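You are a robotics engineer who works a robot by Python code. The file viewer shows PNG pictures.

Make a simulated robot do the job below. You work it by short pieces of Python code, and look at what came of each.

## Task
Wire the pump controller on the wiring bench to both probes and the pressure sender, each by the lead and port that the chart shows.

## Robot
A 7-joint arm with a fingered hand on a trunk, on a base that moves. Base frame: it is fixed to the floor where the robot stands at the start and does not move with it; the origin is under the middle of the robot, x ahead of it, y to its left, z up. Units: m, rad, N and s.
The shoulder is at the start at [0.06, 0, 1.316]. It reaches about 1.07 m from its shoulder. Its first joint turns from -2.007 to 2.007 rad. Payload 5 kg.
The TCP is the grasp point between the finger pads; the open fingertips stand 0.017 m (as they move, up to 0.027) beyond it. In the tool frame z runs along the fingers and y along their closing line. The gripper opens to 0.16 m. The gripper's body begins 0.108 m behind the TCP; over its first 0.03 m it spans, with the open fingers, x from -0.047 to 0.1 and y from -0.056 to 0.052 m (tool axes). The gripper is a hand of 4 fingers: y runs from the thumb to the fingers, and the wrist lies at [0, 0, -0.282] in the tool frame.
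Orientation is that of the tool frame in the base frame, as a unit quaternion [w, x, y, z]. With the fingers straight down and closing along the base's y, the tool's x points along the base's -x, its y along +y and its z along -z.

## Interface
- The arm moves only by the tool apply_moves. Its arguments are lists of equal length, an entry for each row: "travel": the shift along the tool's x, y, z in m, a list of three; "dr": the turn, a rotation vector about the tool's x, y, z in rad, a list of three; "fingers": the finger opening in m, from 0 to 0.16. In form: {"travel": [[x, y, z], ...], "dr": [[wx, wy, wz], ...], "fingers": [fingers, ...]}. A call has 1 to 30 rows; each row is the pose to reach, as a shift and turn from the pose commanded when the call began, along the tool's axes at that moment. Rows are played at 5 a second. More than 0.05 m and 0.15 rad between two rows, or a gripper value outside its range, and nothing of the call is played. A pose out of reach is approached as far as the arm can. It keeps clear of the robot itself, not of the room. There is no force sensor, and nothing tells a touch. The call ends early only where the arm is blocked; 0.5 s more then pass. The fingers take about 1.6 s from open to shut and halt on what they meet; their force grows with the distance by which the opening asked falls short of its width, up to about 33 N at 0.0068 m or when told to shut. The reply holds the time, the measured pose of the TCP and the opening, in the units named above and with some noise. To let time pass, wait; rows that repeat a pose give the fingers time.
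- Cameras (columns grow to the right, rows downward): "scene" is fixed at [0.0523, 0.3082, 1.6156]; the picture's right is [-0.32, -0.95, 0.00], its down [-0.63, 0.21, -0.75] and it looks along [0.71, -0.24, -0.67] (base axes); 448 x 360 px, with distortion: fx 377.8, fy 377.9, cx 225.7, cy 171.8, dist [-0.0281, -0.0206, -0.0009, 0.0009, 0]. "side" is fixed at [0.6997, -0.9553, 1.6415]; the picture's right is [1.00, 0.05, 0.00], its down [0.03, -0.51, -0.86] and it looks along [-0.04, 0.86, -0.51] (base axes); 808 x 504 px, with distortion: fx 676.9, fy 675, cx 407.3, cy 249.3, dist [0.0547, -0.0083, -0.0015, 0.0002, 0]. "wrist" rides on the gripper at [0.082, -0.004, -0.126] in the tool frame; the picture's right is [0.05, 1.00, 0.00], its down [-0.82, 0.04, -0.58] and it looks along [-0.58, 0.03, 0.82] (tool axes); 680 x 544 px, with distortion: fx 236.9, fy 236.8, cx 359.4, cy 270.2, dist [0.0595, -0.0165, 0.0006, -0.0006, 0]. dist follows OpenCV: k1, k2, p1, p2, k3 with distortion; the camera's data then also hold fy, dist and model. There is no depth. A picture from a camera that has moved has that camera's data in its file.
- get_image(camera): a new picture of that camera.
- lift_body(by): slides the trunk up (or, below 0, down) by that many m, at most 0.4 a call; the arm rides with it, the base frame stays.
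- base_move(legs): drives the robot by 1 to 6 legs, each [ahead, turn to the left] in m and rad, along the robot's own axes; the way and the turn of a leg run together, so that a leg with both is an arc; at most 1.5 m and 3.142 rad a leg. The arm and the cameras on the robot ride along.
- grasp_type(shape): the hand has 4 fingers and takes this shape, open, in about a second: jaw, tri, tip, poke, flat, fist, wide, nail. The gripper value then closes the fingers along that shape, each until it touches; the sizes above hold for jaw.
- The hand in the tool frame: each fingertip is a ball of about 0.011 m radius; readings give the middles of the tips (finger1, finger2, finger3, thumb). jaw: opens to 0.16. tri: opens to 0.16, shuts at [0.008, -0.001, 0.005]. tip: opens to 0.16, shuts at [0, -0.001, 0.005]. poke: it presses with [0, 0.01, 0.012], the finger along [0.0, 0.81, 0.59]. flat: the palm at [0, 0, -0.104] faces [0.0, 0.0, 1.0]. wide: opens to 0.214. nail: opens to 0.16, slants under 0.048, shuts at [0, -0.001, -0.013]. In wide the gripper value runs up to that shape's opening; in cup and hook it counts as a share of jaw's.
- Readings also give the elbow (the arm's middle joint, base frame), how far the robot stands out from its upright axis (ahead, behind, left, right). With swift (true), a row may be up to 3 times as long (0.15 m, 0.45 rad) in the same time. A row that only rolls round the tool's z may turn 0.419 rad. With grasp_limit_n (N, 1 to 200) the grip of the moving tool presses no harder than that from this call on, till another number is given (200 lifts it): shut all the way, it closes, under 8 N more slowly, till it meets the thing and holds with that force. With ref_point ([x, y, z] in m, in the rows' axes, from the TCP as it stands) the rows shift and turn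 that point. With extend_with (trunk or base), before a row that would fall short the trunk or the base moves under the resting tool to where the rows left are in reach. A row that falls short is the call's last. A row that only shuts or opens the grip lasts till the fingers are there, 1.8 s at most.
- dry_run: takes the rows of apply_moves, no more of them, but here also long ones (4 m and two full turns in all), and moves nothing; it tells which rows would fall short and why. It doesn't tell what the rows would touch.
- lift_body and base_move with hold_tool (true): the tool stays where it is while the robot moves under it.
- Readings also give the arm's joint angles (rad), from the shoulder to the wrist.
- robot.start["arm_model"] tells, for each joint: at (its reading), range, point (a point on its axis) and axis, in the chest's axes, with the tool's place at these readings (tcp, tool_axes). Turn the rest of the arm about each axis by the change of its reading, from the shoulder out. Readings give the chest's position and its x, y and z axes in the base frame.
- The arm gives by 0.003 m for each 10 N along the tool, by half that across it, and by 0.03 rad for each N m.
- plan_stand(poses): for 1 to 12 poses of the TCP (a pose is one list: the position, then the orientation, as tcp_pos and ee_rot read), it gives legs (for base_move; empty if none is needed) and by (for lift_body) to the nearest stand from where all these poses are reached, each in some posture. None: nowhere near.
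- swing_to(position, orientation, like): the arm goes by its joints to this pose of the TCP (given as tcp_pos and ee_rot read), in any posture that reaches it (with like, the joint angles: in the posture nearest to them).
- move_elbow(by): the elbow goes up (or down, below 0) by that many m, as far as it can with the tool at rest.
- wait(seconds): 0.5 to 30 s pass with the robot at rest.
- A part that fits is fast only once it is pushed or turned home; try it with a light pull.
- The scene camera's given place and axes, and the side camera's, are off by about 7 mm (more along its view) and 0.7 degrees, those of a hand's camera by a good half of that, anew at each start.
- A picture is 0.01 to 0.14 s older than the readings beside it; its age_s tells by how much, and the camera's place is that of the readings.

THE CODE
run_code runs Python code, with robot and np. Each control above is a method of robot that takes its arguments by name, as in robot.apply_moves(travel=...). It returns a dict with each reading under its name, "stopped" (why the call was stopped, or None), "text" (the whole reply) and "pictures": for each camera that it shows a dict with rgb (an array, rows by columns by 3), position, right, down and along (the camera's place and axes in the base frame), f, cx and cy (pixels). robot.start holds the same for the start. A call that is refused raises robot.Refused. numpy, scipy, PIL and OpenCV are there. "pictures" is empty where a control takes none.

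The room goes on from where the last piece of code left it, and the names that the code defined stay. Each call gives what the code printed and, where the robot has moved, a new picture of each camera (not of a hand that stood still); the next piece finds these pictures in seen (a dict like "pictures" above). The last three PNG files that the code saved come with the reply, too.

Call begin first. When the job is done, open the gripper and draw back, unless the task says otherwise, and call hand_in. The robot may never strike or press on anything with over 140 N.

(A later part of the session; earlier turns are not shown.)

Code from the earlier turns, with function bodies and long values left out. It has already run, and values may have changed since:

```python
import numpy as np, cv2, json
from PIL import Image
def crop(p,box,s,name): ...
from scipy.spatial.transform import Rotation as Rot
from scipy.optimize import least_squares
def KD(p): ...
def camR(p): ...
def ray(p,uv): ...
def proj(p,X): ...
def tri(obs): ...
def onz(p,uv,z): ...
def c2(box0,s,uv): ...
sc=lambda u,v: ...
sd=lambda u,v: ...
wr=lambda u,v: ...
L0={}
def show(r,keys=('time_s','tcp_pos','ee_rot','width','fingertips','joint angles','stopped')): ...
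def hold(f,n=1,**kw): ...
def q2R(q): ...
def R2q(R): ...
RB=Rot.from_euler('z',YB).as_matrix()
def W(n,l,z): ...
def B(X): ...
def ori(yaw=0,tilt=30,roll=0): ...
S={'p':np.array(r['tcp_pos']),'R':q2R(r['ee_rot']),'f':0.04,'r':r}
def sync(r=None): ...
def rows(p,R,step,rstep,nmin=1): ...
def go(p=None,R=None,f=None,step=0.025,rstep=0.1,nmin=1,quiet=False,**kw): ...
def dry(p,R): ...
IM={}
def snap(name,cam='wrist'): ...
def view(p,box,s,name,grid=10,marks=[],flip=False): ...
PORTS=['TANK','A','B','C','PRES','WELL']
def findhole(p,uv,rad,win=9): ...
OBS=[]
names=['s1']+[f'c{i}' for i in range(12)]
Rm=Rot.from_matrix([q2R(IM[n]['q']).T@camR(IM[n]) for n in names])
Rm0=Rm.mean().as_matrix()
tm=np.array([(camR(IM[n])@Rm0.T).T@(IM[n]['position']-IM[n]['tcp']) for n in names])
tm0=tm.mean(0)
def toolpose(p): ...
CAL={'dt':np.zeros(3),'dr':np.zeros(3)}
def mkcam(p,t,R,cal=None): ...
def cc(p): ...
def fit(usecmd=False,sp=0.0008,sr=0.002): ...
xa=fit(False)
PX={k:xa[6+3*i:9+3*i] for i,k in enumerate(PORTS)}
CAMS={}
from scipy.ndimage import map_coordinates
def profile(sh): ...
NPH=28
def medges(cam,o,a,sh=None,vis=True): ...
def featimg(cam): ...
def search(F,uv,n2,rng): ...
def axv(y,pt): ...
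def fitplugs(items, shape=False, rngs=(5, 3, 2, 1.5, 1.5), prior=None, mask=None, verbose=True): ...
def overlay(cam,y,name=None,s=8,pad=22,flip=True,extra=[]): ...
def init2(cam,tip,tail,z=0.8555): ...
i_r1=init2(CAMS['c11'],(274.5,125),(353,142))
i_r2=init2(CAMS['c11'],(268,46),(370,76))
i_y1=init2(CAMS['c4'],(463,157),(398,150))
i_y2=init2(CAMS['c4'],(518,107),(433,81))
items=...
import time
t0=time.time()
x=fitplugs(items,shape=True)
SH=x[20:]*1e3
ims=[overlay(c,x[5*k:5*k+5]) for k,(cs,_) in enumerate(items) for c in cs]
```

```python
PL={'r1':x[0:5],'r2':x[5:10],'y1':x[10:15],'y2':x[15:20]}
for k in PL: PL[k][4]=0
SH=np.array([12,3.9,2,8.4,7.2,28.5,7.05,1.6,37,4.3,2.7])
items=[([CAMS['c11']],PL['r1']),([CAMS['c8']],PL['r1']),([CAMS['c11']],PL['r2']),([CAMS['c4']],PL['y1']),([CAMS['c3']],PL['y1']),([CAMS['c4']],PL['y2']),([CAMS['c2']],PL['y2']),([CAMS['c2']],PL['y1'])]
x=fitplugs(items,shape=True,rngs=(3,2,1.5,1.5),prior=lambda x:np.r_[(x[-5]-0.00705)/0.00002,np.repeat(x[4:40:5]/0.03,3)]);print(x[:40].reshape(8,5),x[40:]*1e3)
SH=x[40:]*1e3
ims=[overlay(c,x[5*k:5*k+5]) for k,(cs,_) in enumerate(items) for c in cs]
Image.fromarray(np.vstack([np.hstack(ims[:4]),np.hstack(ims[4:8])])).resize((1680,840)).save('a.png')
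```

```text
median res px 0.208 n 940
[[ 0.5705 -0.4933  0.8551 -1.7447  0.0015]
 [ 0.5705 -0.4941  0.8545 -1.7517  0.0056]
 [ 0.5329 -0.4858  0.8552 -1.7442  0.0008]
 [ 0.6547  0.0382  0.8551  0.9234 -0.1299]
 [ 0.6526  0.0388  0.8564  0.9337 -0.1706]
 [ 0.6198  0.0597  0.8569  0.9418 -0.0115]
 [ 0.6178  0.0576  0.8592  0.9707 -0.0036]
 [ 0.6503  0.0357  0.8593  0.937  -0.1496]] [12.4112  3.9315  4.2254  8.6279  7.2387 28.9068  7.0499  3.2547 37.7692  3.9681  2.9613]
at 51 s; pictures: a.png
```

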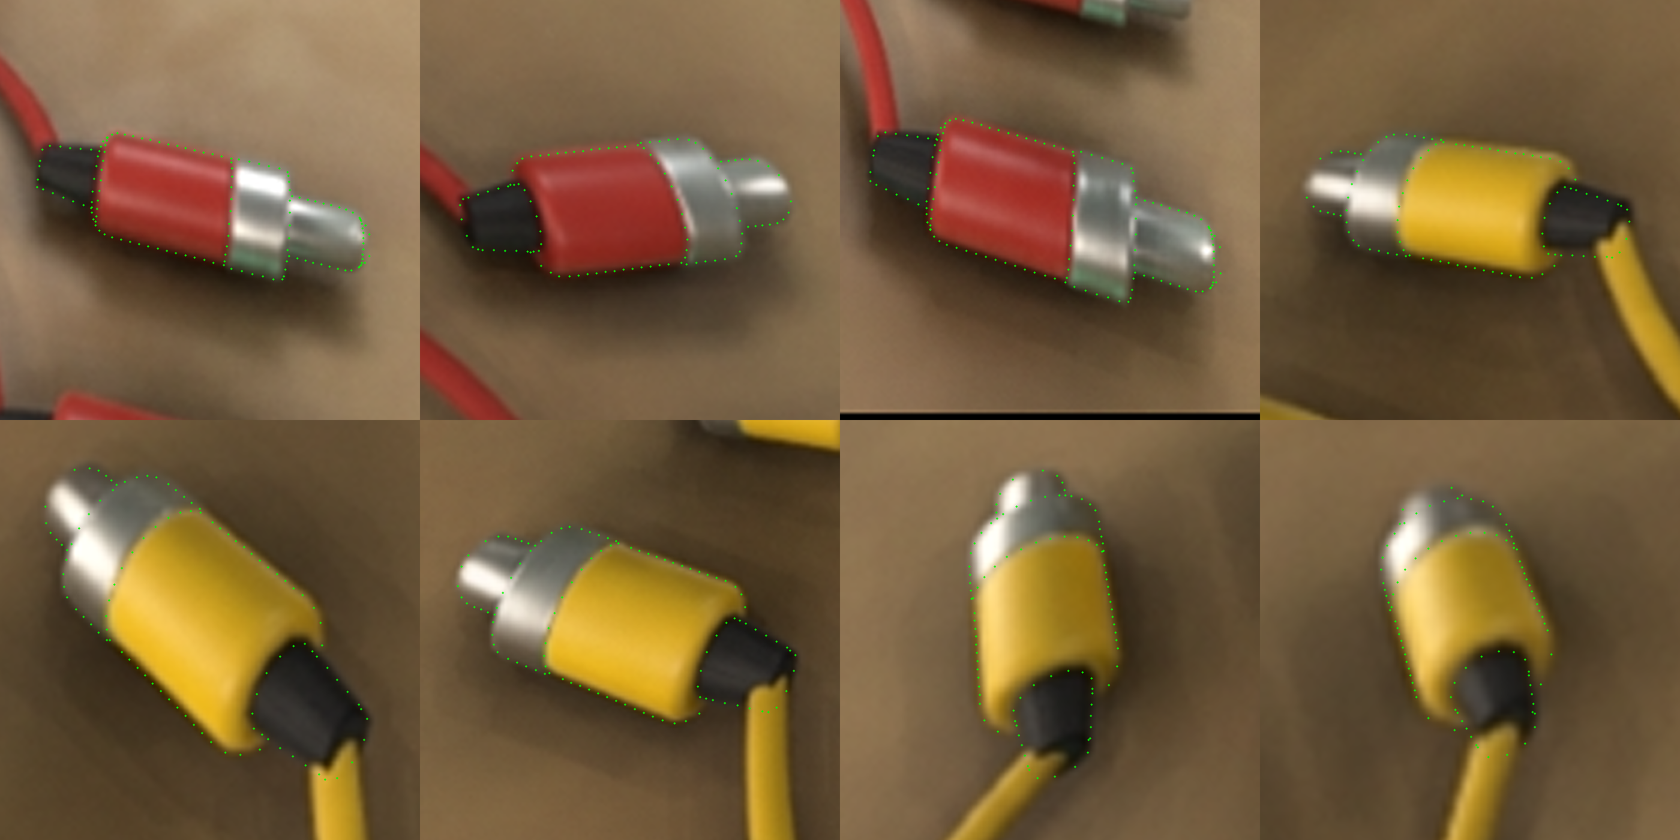

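```python
SH=np.array([12,3.9,2.2,8.5,7.2,28.5,7.05,2.0,37.5,4.15,2.75])
PL['r1']=x[0:5].copy();PL['r2']=x[10:15].copy();PL['y1']=x[15:20].copy();PL['y2']=x[25:30].copy()
i_b1=init2(CAMS['s1'],(374,217),(413,186));i_b2=init2(CAMS['s1'],(340,201),(373,162))
ims=[]
for k,i0 in(('b1',i_b1),('b2',i_b2)):
    cs=[CAMS[n] for n in('s1','c0','c7','c6')]
    y=fitplugs([(cs,i0)]);PL[k]=y;print(k,y,np.degrees(y[3:]))
    ims+= [overlay(c,y) for c in cs]
Image.fromarray(np.vstack([np.hstack(ims[:4]),np.hstack(ims[4:8])])).resize((1680,840)).save('a.png')
```

```text
len 0.049550906299272154
len 0.04914173060492835
median res px 0.264 n 460
b1 [ 0.7205 -0.257   0.8557 -0.5764  0.0289] [-33.0263   1.6555]
median res px 0.278 n 456
b2 [ 0.7003 -0.2892  0.8558 -0.563   0.0402] [-32.255    2.3029]
at 51 s; pictures: a.png
```

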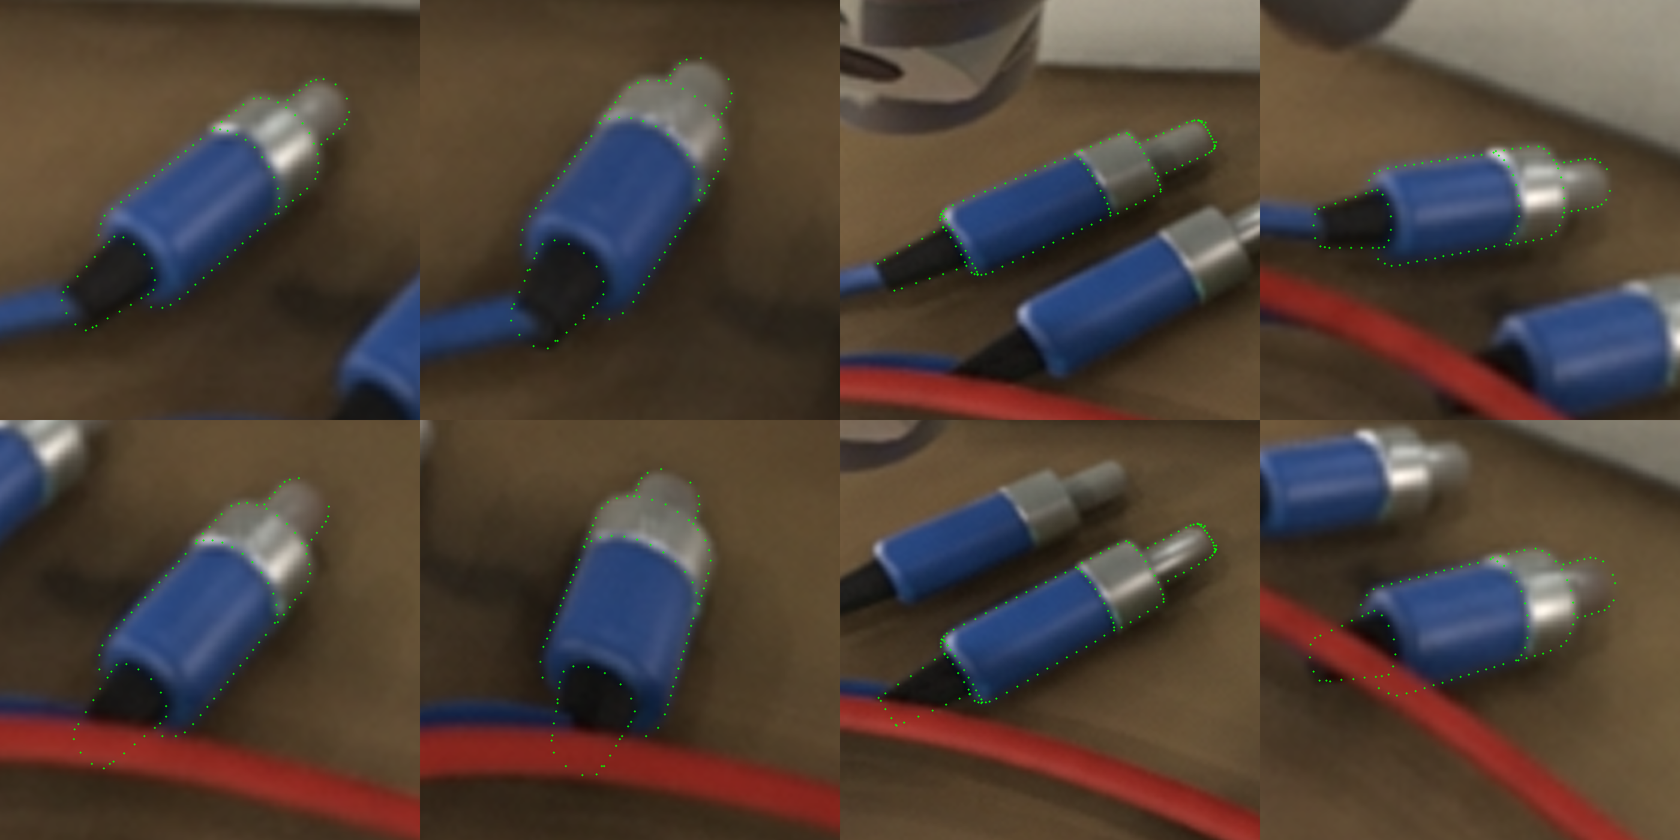

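```python
go(W(0.62,-0.35,0.95),ori(-10,30))
go(W(0.6834,-0.2786,0.895),ori(-20,30),f=0.024); r=go(nmin=2)
print(r['fingertips'])
p=snap('h1'); c=cc(p); t,R=toolpose(p); print(B(t))
tips=np.array(r['fingertips']); uv=proj(c,t+tips@R.T); print(uv)
y=fitplugs([([c],PL['b2'])]);print(y)
im=view(p,(280,170,440,300),8,None,flip=False,grid=0)
for k in (1,3):
    cpt=(t+R@tips[k]-c['position'])@camR(c); cv2.circle(im,(int((uv[k][0]-280)*8+4),int((uv[k][1]-170)*8+4)),int(0.011*237/cpt[2]*8),(0,255,0),1)
Image.fromarray(im[::-1,::-1]).save('a.png')
```

```text
t 52.5 tcpB [ 0.6206 -0.3495  0.95  ] err mm [0.6 0.5 0. ] rot err [-0.001  0.005  0.005] w 0.0395 q [0.178, 0.78, 0.08, 2.096, 0.356, -0.305, -1.758]
t 54.1 tcpB [ 0.6862 -0.2794  0.8947] err mm [ 2.8 -0.8 -0.3] rot err [-0.003 -0.003 -0.002] w 0.024 q [-0.243, 0.995, -0.171, 1.824, 0.752, -0.199, -1.723]
t 55.2 tcpB [ 0.6862 -0.2784  0.8953] err mm [2.8 0.2 0.3] rot err [-0.004 -0.003 -0.   ] w 0.024 q [-0.237, 0.995, -0.168, 1.824, 0.749, -0.202, -1.723]
[[0.0299, 0.1245, -0.0153], [0.0, 0.0228, 0.0061], [-0.0303, 0.1251, -0.0143], [0.0012, -0.0247, 0.0037]]
[ 0.685  -0.2804  0.8952]
[[605.0022 241.2482]
 [390.7793 259.0916]
 [543.9526 321.9017]
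 [317.459  256.0092]]
median res px 0.274 n 94
[ 0.6999 -0.2905  0.856  -0.5493  0.018 ]
at 55 s; pictures: scene, wrist, side, a.png
```

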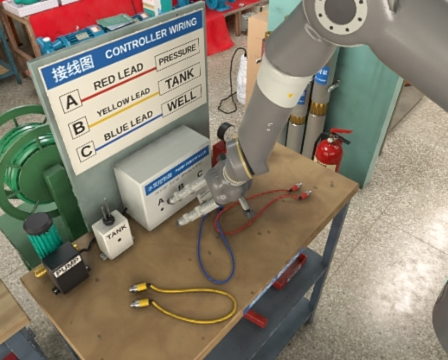

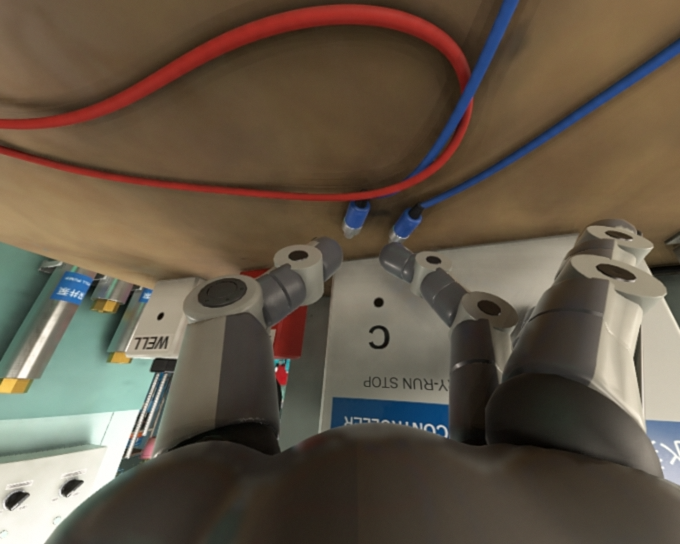

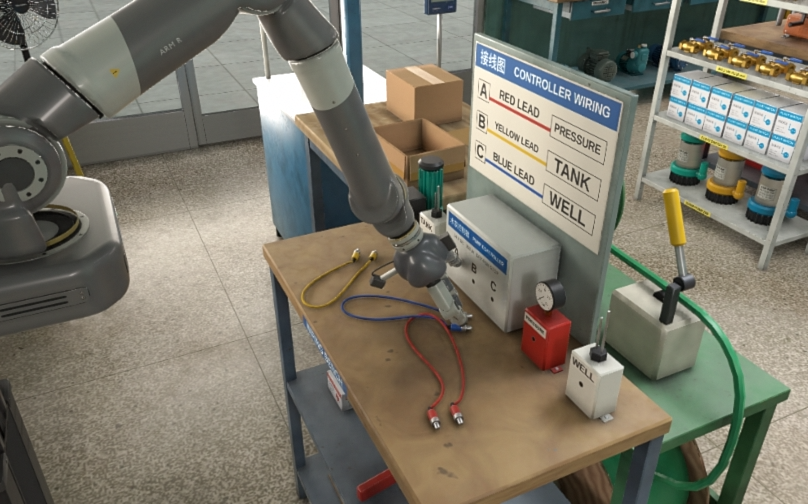

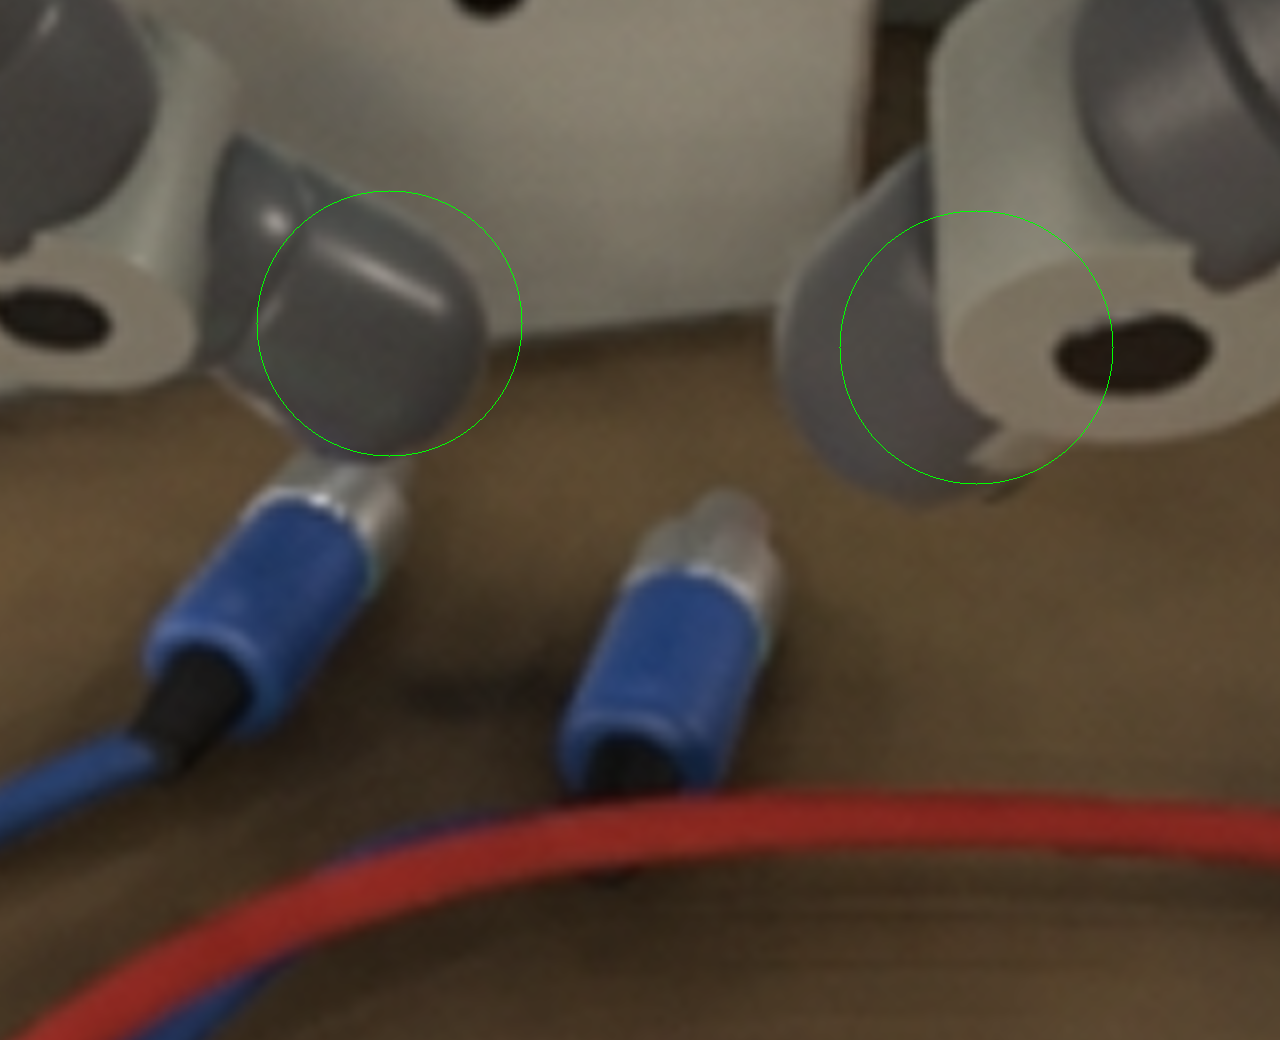

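```python
def addobs(nm):
    p=IM[nm];c=cc(p);out=[]
    for k in PORTS:
        cp=(PX[k]-c['position'])@camR(c)
        if cp[2]<0.05 or np.hypot(cp[0],cp[1])/cp[2]>1.4: continue
        uv=proj(c,PX[k]); rad=0.0045*237/cp[2]; h=findhole(p,uv,rad,6)
        if h is not None and h[2]<0.12 and 0.65<h[1]/rad<1.3: out.append((nm,k,h[0]))
    return out
o=addobs('h1');print(o);OBS+=o;names.append('h1')
def fit(sp=0.001,sr=0.0015):
    def res(x):
        cal={'dt':x[:3],'dr':x[3:6]}; X=x[6:24].reshape(6,3); E=x[24:].reshape(-1,6)
        cams={}
        for i,n in enumerate(names):
            t,R=toolpose(IM[n]); cams[n]=mkcam(IM[n],t+E[i,:3],Rot.from_rotvec(E[i,3:]).as_matrix()@R,cal)
        e=[(proj(cams[n],X[PORTS.index(k)])-uv)/0.15 for n,k,uv in OBS]
        c0=mkcam(IM['h1'],np.zeros(3),np.eye(3),cal)
        ft=(proj(c0,[0,-0.001,0.005])-np.array([359.7,256.6]))/1.0
        return np.concatenate([np.ravel(e),ft,x[:3]/0.004,x[3:6]/0.008,(E[:,:3]/sp).ravel(),(E[:,3:]/sr).ravel()])
    x0=np.concatenate([np.zeros(6),np.ravel([PX[k] for k in PORTS]),np.zeros(6*len(names))])
    s=least_squares(res,x0,x_scale=0.001)
    cov=np.linalg.inv(s.jac.T@s.jac); sd_=np.sqrt(np.diag(cov))
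    print('cost',s.cost,'cal',s.x[:6],'+-',sd_[:6],'ft',s.fun[2*len(OBS):2*len(OBS)+2]); 
    for i,k in enumerate(PORTS): print(k,B(s.x[6+3*i:9+3*i]),sd_[6+3*i:9+3*i])
    return s.x
xa=fit()
view(IM['h1'],(380,40,520,210),6,'a.png',flip=True,grid=0)
view(IM['c6'],(380,80,560,240),6,'b.png',flip=True,grid=0)
```

```text
[('h1', 'C', array([378.2836, 302.0718])), ('h1', 'WELL', array([160.0909, 315.8654]))]
cost 11.816370204072147 cal [ 0.0007 -0.0019 -0.0015 -0.0009 -0.0014 -0.0054] +- [0.0009 0.0007 0.0013 0.0019 0.0024 0.0018] ft [-0.9154  0.1506]
TANK [ 0.7594 -0.0098  0.8996] [0.0014 0.0014 0.0012]
A [ 0.7595 -0.1448  0.8997] [0.0012 0.0009 0.001 ]
B [ 0.7596 -0.2147  0.8996] [0.0011 0.0009 0.001 ]
C [ 0.7597 -0.2845  0.8996] [0.0011 0.0009 0.001 ]
PRES [ 0.7602 -0.4194  0.8995] [0.0011 0.0009 0.001 ]
WELL [ 0.7605 -0.5493  0.8994] [0.0014 0.001  0.0011]
at 55 s; pictures: a.png, b.png
```

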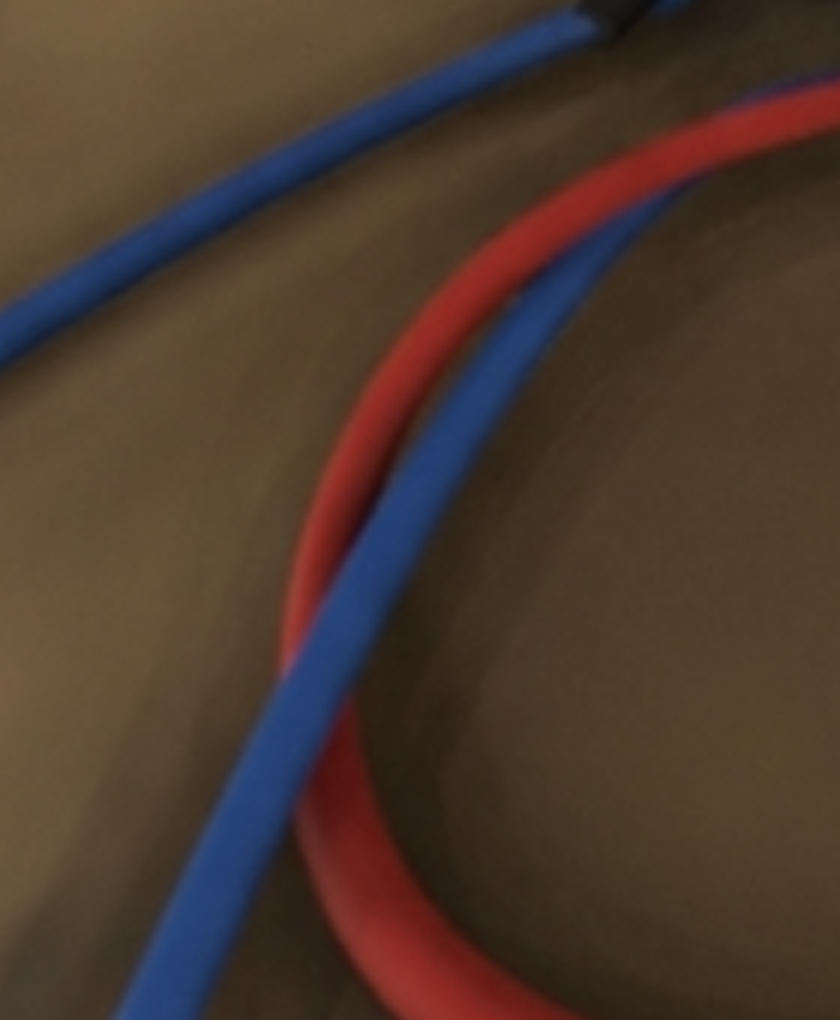

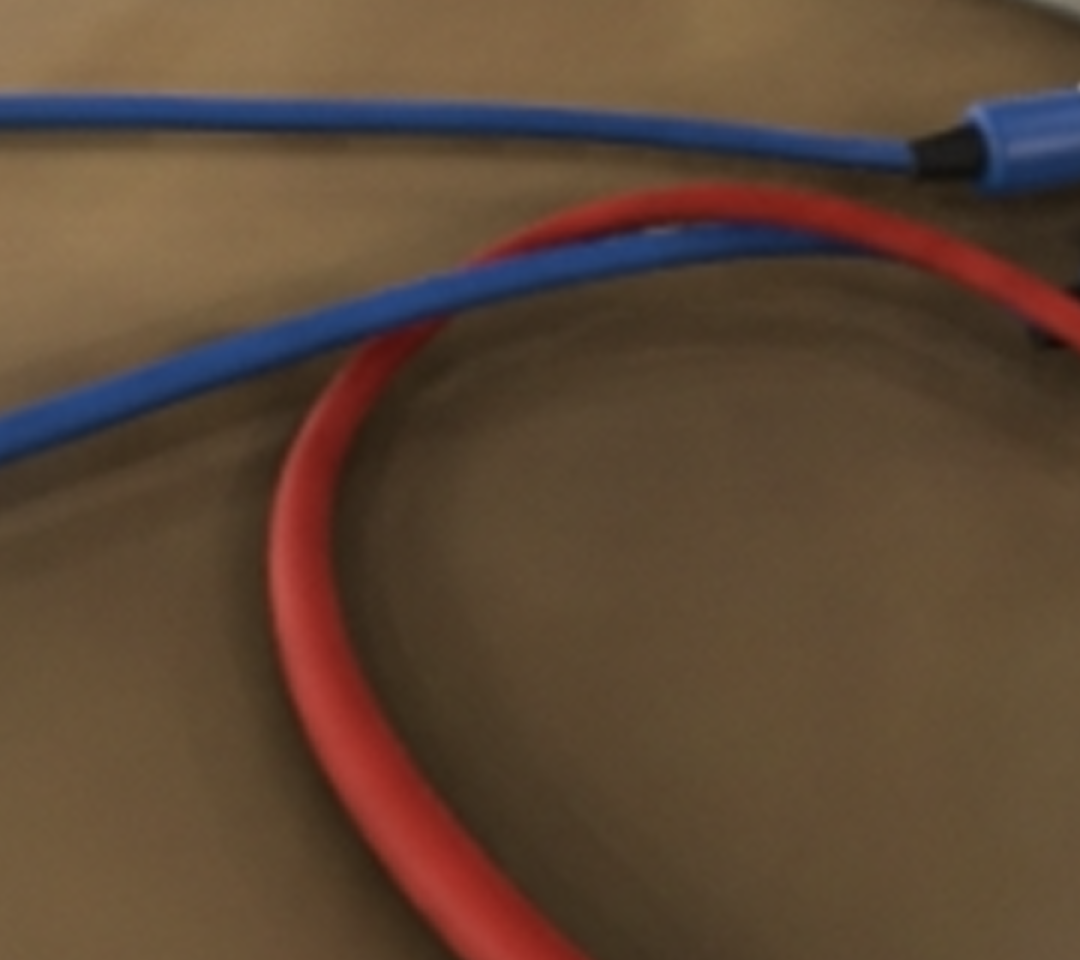

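```python
CAL['dt']=xa[:3];CAL['dr']=xa[3:6]
PX={k:xa[6+3*i:9+3*i] for i,k in enumerate(PORTS)}
for i,n in enumerate(names):
    t,R=toolpose(IM[n]);E=xa[24+6*i:30+6*i];CAMS[n]=mkcam(IM[n],t+E[:3],Rot.from_rotvec(E[3:]).as_matrix()@R)
for k in PL: PL[k][:3]+=[-0.0007,-0.003,0.0018]
OFF=np.mean([toolpose(IM[n])[0]-IM[n]['cp'] for n in names],0);print('OFF',B(OFF))
S['p']=S['p']+OFF   # relabel the commanded frame so that it agrees with the readings on average
def camc(p): return mkcam(p,p['cp'],p['cR'])
PINCH=np.array([0,-0.0005,0.005])
ZT=0.850
def grasp_pose(y,s=-0.021,skew=4,tilt=30,h=0.0115,lat=0.0,roll=0):
    R=ori(np.degrees(y[3])+skew,tilt,roll); a=axv(y[3],y[4]); X=W(*y[:3])+s*a+lat*axv(y[3]+np.pi/2,0); X[2]=ZT+h
    return X-R@PINCH,R
go(W(0.62,-0.33,0.96),ori(-20,30))
pg,Rg=grasp_pose(PL['r1'],h=0.045)
dry(pg+[0,0,0.05],Rg)
go(pg+[0,0,0.05],Rg); go(pg,Rg,f=0.021); go(nmin=2)
p=snap('h2');c=camc(p)
y1=fitplugs([([c],PL['r1'])]);y2=fitplugs([([c],PL['r2'])]);print(y1,PL['r1']);print(y2,PL['r2'])
Image.fromarray(np.hstack([overlay(c,y1),overlay(c,y2)])).save('a.png')
```

```text
OFF [ 0.0017 -0.0009  0.0001]
t 56.7 tcpB [ 0.6206 -0.3299  0.9592] err mm [ 0.6  0.1 -0.8] rot err [-0.004 -0.     0.002] w 0.024 q [-0.051, 0.759, -0.063, 2.1, 0.63, -0.291, -1.724]
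every row is in reach
fingertips at the last pose, as now bent (base frame): [[0.833, -0.056, 0.948], [0.754, -0.129, 0.944], [0.854, -0.104, 0.978], [0.71, -0.147, 0.946]]
t 60.0 tcpB [ 0.5732 -0.4731  0.9483] err mm [-1.  0. -1.] rot err [-0.003  0.    -0.003] w 0.024 q [-0.717, 1.44, -1.162, 1.749, 0.801, 0.906, -0.86]
t 60.9 tcpB [ 0.575  -0.4734  0.9002] err mm [ 0.8 -0.3  0.9] rot err [-0.003  0.001 -0.001] w 0.0208 q [-0.695, 1.503, -1.108, 1.707, 0.852, 0.859, -0.82]
t 61.6 tcpB [ 0.5749 -0.4739  0.9001] err mm [ 0.7 -0.8  0.8] rot err [-0.005  0.     0.001] w 0.0209 q [-0.693, 1.503, -1.108, 1.707, 0.853, 0.857, -0.822]
median res px 0.282 n 99
median res px 0.298 n 99
[ 0.5678 -0.5054  0.8503 -1.7697  0.0805] [ 0.5698 -0.4963  0.8569 -1.7447  0.0015]
[ 0.5285 -0.497   0.8506 -1.746   0.074 ] [ 0.5322 -0.4888  0.857  -1.7442  0.0008]
at 62 s; pictures: scene, wrist, side, a.png
```

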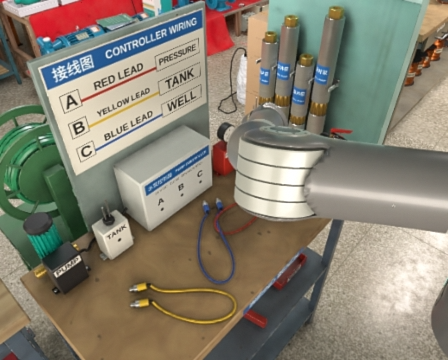

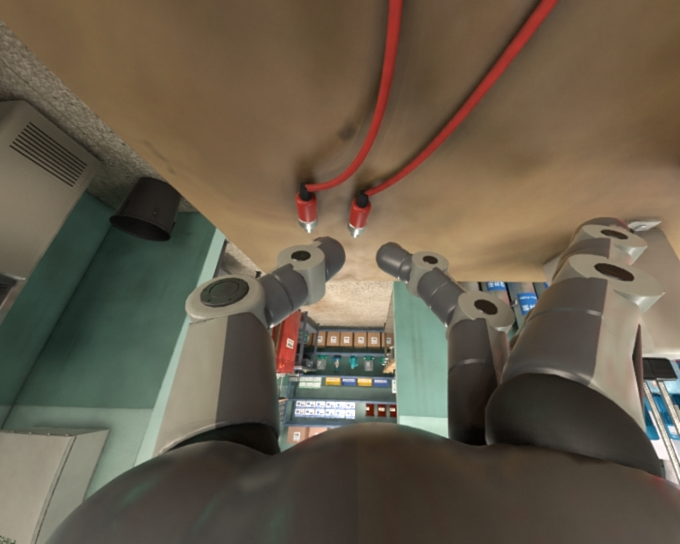

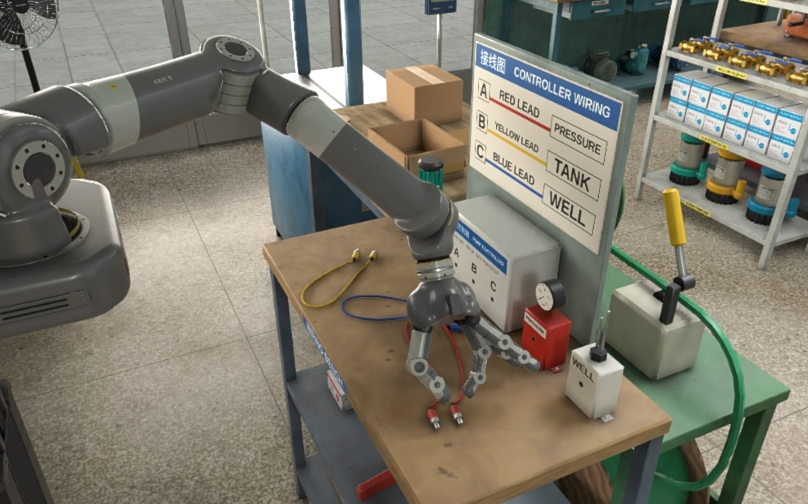

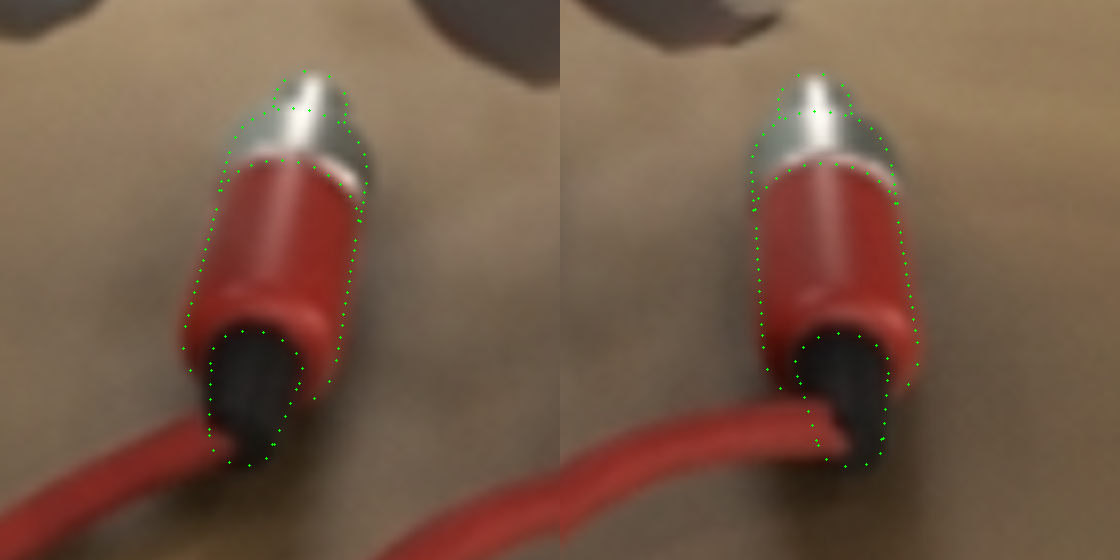

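```python
def featimg(cam):
    f=cam['rgb'].astype(np.float32); y=f.mean(2,keepdims=True)
    return np.concatenate([y*0.6,(f-y)*1.3],2)
_medges=medges
NP_=2*len(profile(SH)[0])
def medges(cam,o,a,sh=None,vis=True):
    r_=_medges(cam,o,a,sh,vis)
    if not vis: return r_
    uv,n2,ok,cl=r_; ok=ok.copy(); ok[NP_:NP_+NPH]=False; ok[NP_+4*NPH:NP_+5*NPH]=False
    return uv,n2,ok,cl
ch2=camc(IM['h2'])
items=[([CAMS['c11']],PL['r1']),([CAMS['c8']],PL['r1']),([CAMS['c11']],PL['r2']),([ch2],PL['r1']),([ch2],PL['r2']),([CAMS['c4']],PL['y2']),([CAMS['c2']],PL['y2']),([CAMS['s1']],PL['b1']),([CAMS['c7']],PL['b1']),([CAMS['h1']],PL['b1'])]
N=len(items)
x=fitplugs(items,shape=True,rngs=(3,2,1.5,1.5),prior=lambda x:np.r_[np.repeat((x[2:5*N:5]-0.857)/0.0015,3),np.repeat(x[4:5*N:5]/0.03,3)]);print(x[:5*N].reshape(N,5),x[5*N:]*1e3)
SH=x[5*N:]*1e3
ims=[overlay(c,x[5*k:5*k+5]) for k,(cs,_) in enumerate(items) for c in cs]
Image.fromarray(np.vstack([np.hstack(ims[:5]),np.hstack(ims[5:10])])).resize((2000,800)).save('a.png')
```

```text
median res px 0.151 n 1125
[[ 0.5696 -0.4963  0.8567 -1.7525 -0.0003]
 [ 0.5694 -0.4965  0.8571 -1.7563  0.0031]
 [ 0.5319 -0.4887  0.8571 -1.7503 -0.0015]
 [ 0.5683 -0.4958  0.8567 -1.7783  0.0042]
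 [ 0.5312 -0.4885  0.8567 -1.7661  0.0051]
 [ 0.6187  0.0576  0.8579  0.9415 -0.0042]
 [ 0.6183  0.0559  0.8598  0.9647 -0.0002]
 [ 0.7203 -0.2597  0.8571 -0.5596  0.0017]
 [ 0.7206 -0.2589  0.8569 -0.5341  0.0032]
 [ 0.7197 -0.2599  0.8569 -0.5685 -0.0022]] [11.1294  3.803   2.1323  8.4856  7.1282 28.3255  6.844   2.3318 37.9534  4.1431  2.9854]
at 62 s; pictures: a.png
```

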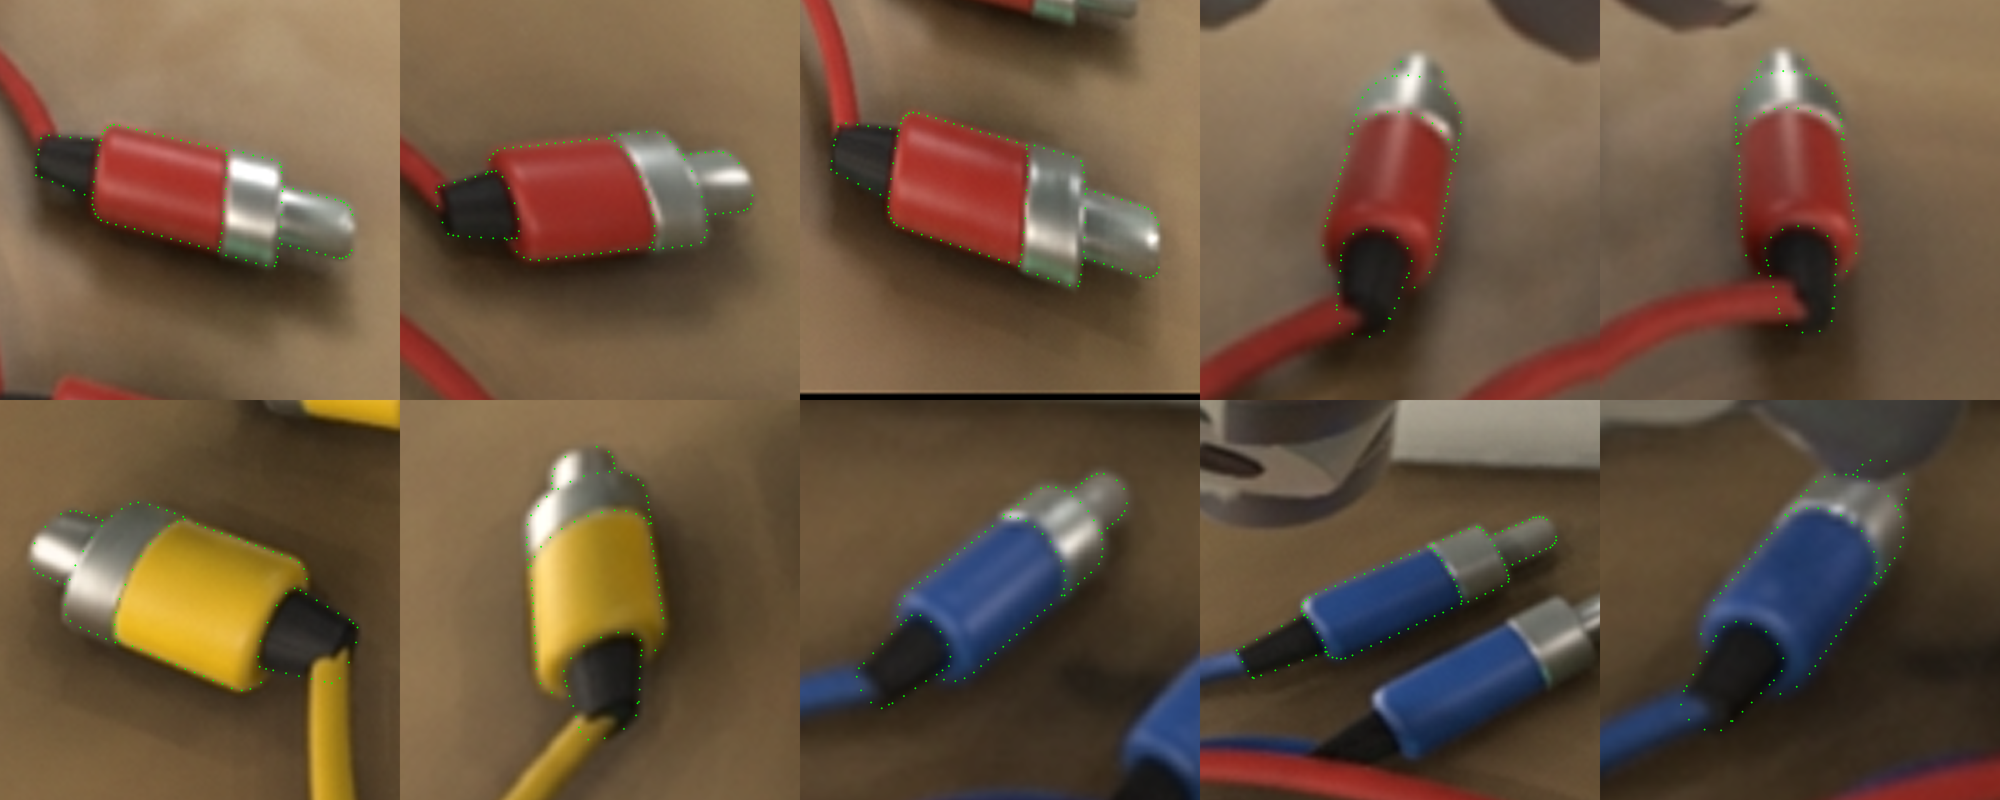

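```python
SH[8]=37.5;SH[10]=2.4;SH[9]=4.25
PL['r1']=x[15:20].copy();PL['r1'][3]=-1.765;PL['r2']=x[20:25].copy()
def lying(x): return np.r_[np.repeat((x[2]-0.857)/0.001,3),np.repeat(x[4]/0.03,3)]
pg,Rg=grasp_pose(PL['r1'],h=0.020,lat=0.0007)
go(pg,Rg,step=0.01)
for h in (0.015,0.013,0.0115):
    pg,Rg=grasp_pose(PL['r1'],h=h,lat=0.0007); r=go(pg,Rg); print(r['fingertips'])
    p=snap(f'g{h}');c=camc(p)
    print(fitplugs([([c],PL['r1'])],prior=lying,verbose=False,rngs=(3,2,1.5)),fitplugs([([c],PL['r2'])],prior=lying,verbose=False,rngs=(3,2,1.5)))
view(p,(270,190,450,310),7,'a.png',flip=True)
s_=snap('sd','side');view(s_,(390,340,560,450),7,'b.png',grid=0)
```

```text
t 62.7 tcpB [ 0.5735 -0.4733  0.876 ] err mm [-0.3 -0.4  1.7] rot err [-0.005  0.001  0.004] w 0.0209 q [-0.679, 1.545, -1.086, 1.669, 0.867, 0.848, -0.78]
t 63.3 tcpB [ 0.5741 -0.4723  0.8699] err mm [0.2 0.6 0.6] rot err [-0.004  0.001  0.001] w 0.0209 q [-0.675, 1.553, -1.079, 1.662, 0.873, 0.841, -0.775]
[[0.0292, 0.1251, -0.015], [0.0002, 0.0204, 0.0063], [-0.0303, 0.1251, -0.0143], [-0.0001, -0.0219, 0.0035]]
[ 0.5684 -0.4956  0.8568 -1.7678  0.0162] [ 0.5272 -0.4938  0.857  -1.8131  0.1547]
t 64.8 tcpB [ 0.5743 -0.4722  0.8698] err mm [0.4 0.7 2.5] rot err [-0.004  0.002  0.004] w 0.0214 q [-0.674, 1.555, -1.079, 1.66, 0.869, 0.845, -0.773]
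[[0.0292, 0.1251, -0.015], [0.0002, 0.0204, 0.0063], [-0.0303, 0.1251, -0.0143], [0.0007, -0.0224, 0.0042]]
[ 0.5702 -0.4968  0.857  -1.7138  0.0036] [ 0.5326 -0.49    0.857  -1.6846 -0.0004]
t 65.5 tcpB [ 0.5741 -0.4723  0.8697] err mm [0.3 0.7 3.9] rot err [-0.005  0.005  0.003] w 0.0215 q [-0.674, 1.557, -1.079, 1.656, 0.866, 0.846, -0.771]
[[0.0292, 0.1251, -0.015], [0.0002, 0.0204, 0.0063], [-0.0303, 0.1251, -0.0143], [0.0007, -0.0224, 0.0042]]
[ 0.5708 -0.4946  0.857  -1.7031  0.0025] [ 0.5338 -0.488   0.8569 -1.6769 -0.0009]
at 66 s; pictures: scene, wrist, side, a.png, b.png
```

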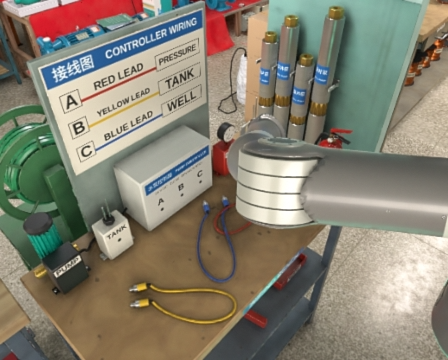

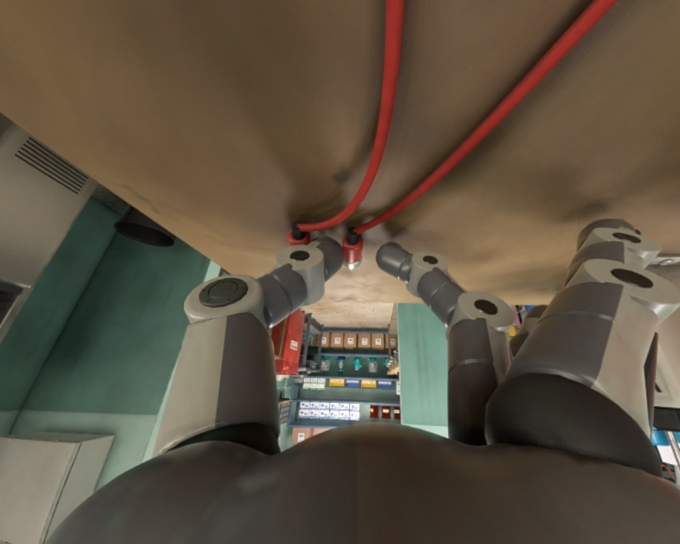

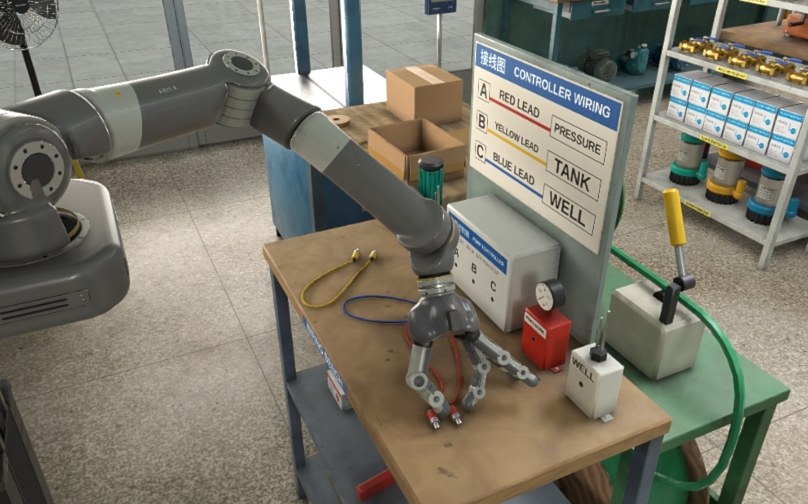

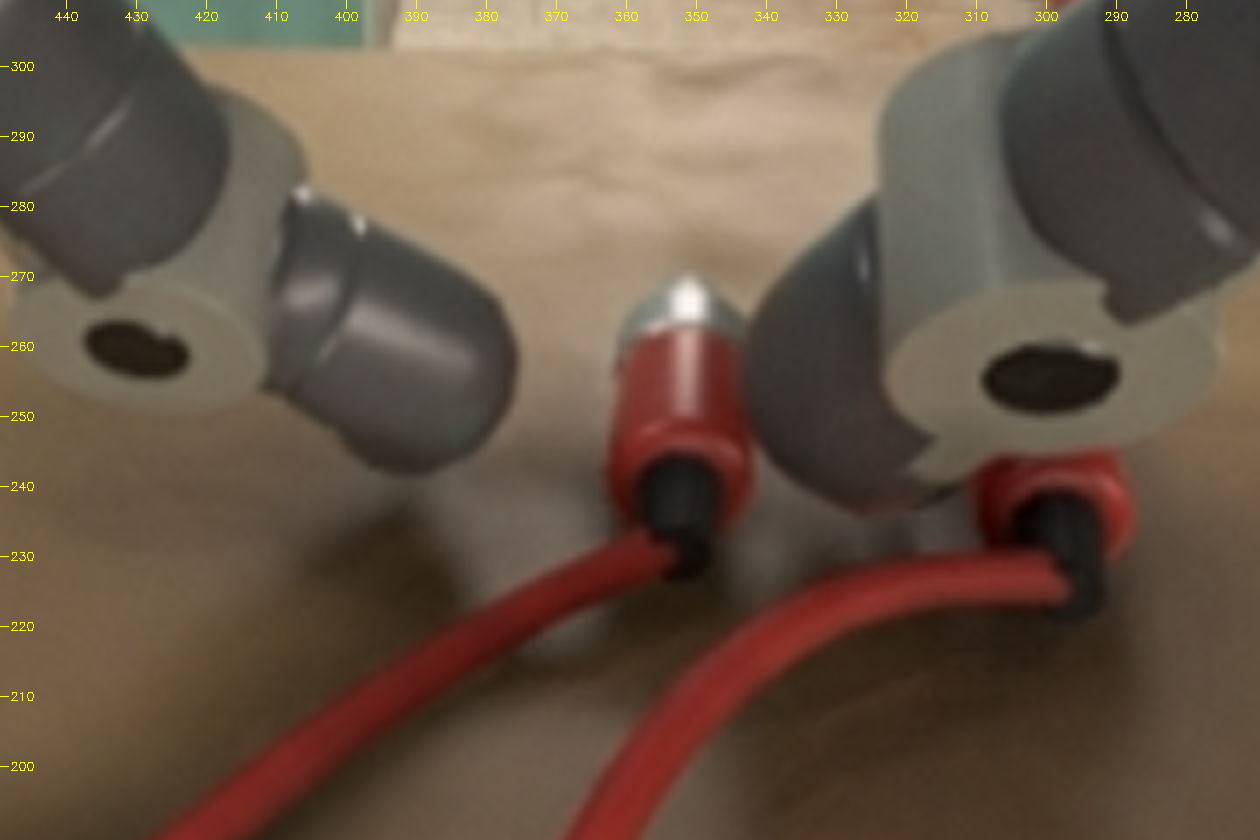

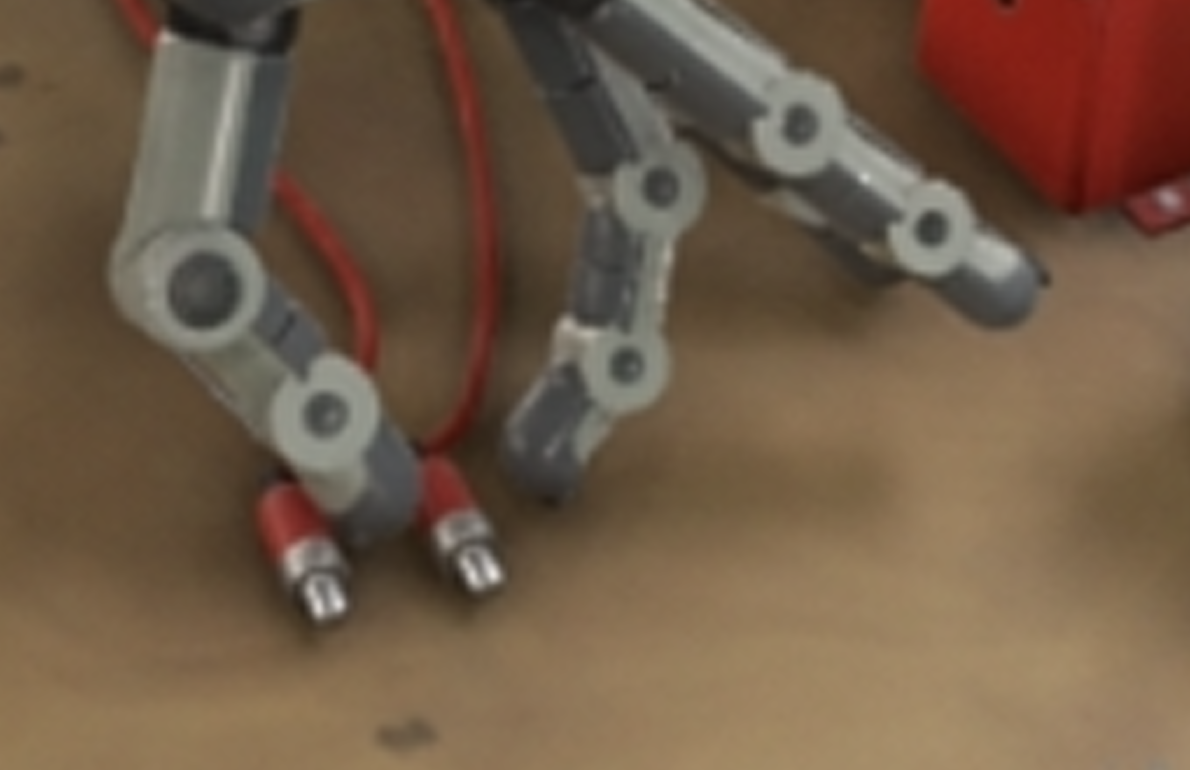

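```python
pg,Rg=grasp_pose(PL['r1'],h=0.017,lat=0.0007); r=go(pg,Rg); print(r['fingertips']); snap('g17')
ims=[]
for nm in ('g0.015','g0.013','g0.0115','g17'):
    p=IM[nm];c=camc(p); y=fitplugs([([c],PL['r1'])],prior=lying,verbose=False,rngs=(6,4,2,1.5)); print(y, proj(c,p['cp']+p['cR']@PINCH),proj(c,W(*PL['r1'][:3])-0.021*axv(*PL['r1'][3:])))
    uv,_,ok,_=medges(c,W(*y[:3]),axv(*y[3:]))
    im=view(p,(280,210,420,290),6,None,flip=True); 
    for u in uv[ok]: cv2.circle(im,(int(840-1-((u[0]-280)*6+2.5)),int(480-1-((u[1]-210)*6+2.5))),1,(0,255,0),-1)
    ims.append(im)
Image.fromarray(np.vstack([np.hstack(ims[:2]),np.hstack(ims[2:])])).save('a.png')
```

```text
t 66.6 tcpB [ 0.574  -0.4729  0.8735] err mm [0.2 0.  2.2] rot err [-0.004  0.001  0.001] w 0.0214 q [-0.675, 1.548, -1.079, 1.663, 0.867, 0.843, -0.775]
[[0.0292, 0.1251, -0.015], [0.0002, 0.0204, 0.0063], [-0.0303, 0.1251, -0.0143], [0.0002, -0.0251, 0.0048]]
[ 0.5684 -0.4956  0.8568 -1.7679  0.0183] [359.5443 256.7867] [358.8468 245.6572]
[ 0.5718 -0.4911  0.8569 -1.6032 -0.0022] [359.5443 256.7867] [358.7623 248.2487]
[ 0.5697 -0.5037  0.857  -1.6935  0.0005] [359.5443 256.7867] [358.6984 250.2099]
[ 0.5688 -0.4941  0.857  -1.8327 -0.003 ] [359.5443 256.7867] [358.9303 243.0917]
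at 67 s; pictures: scene, wrist, side, a.png
```

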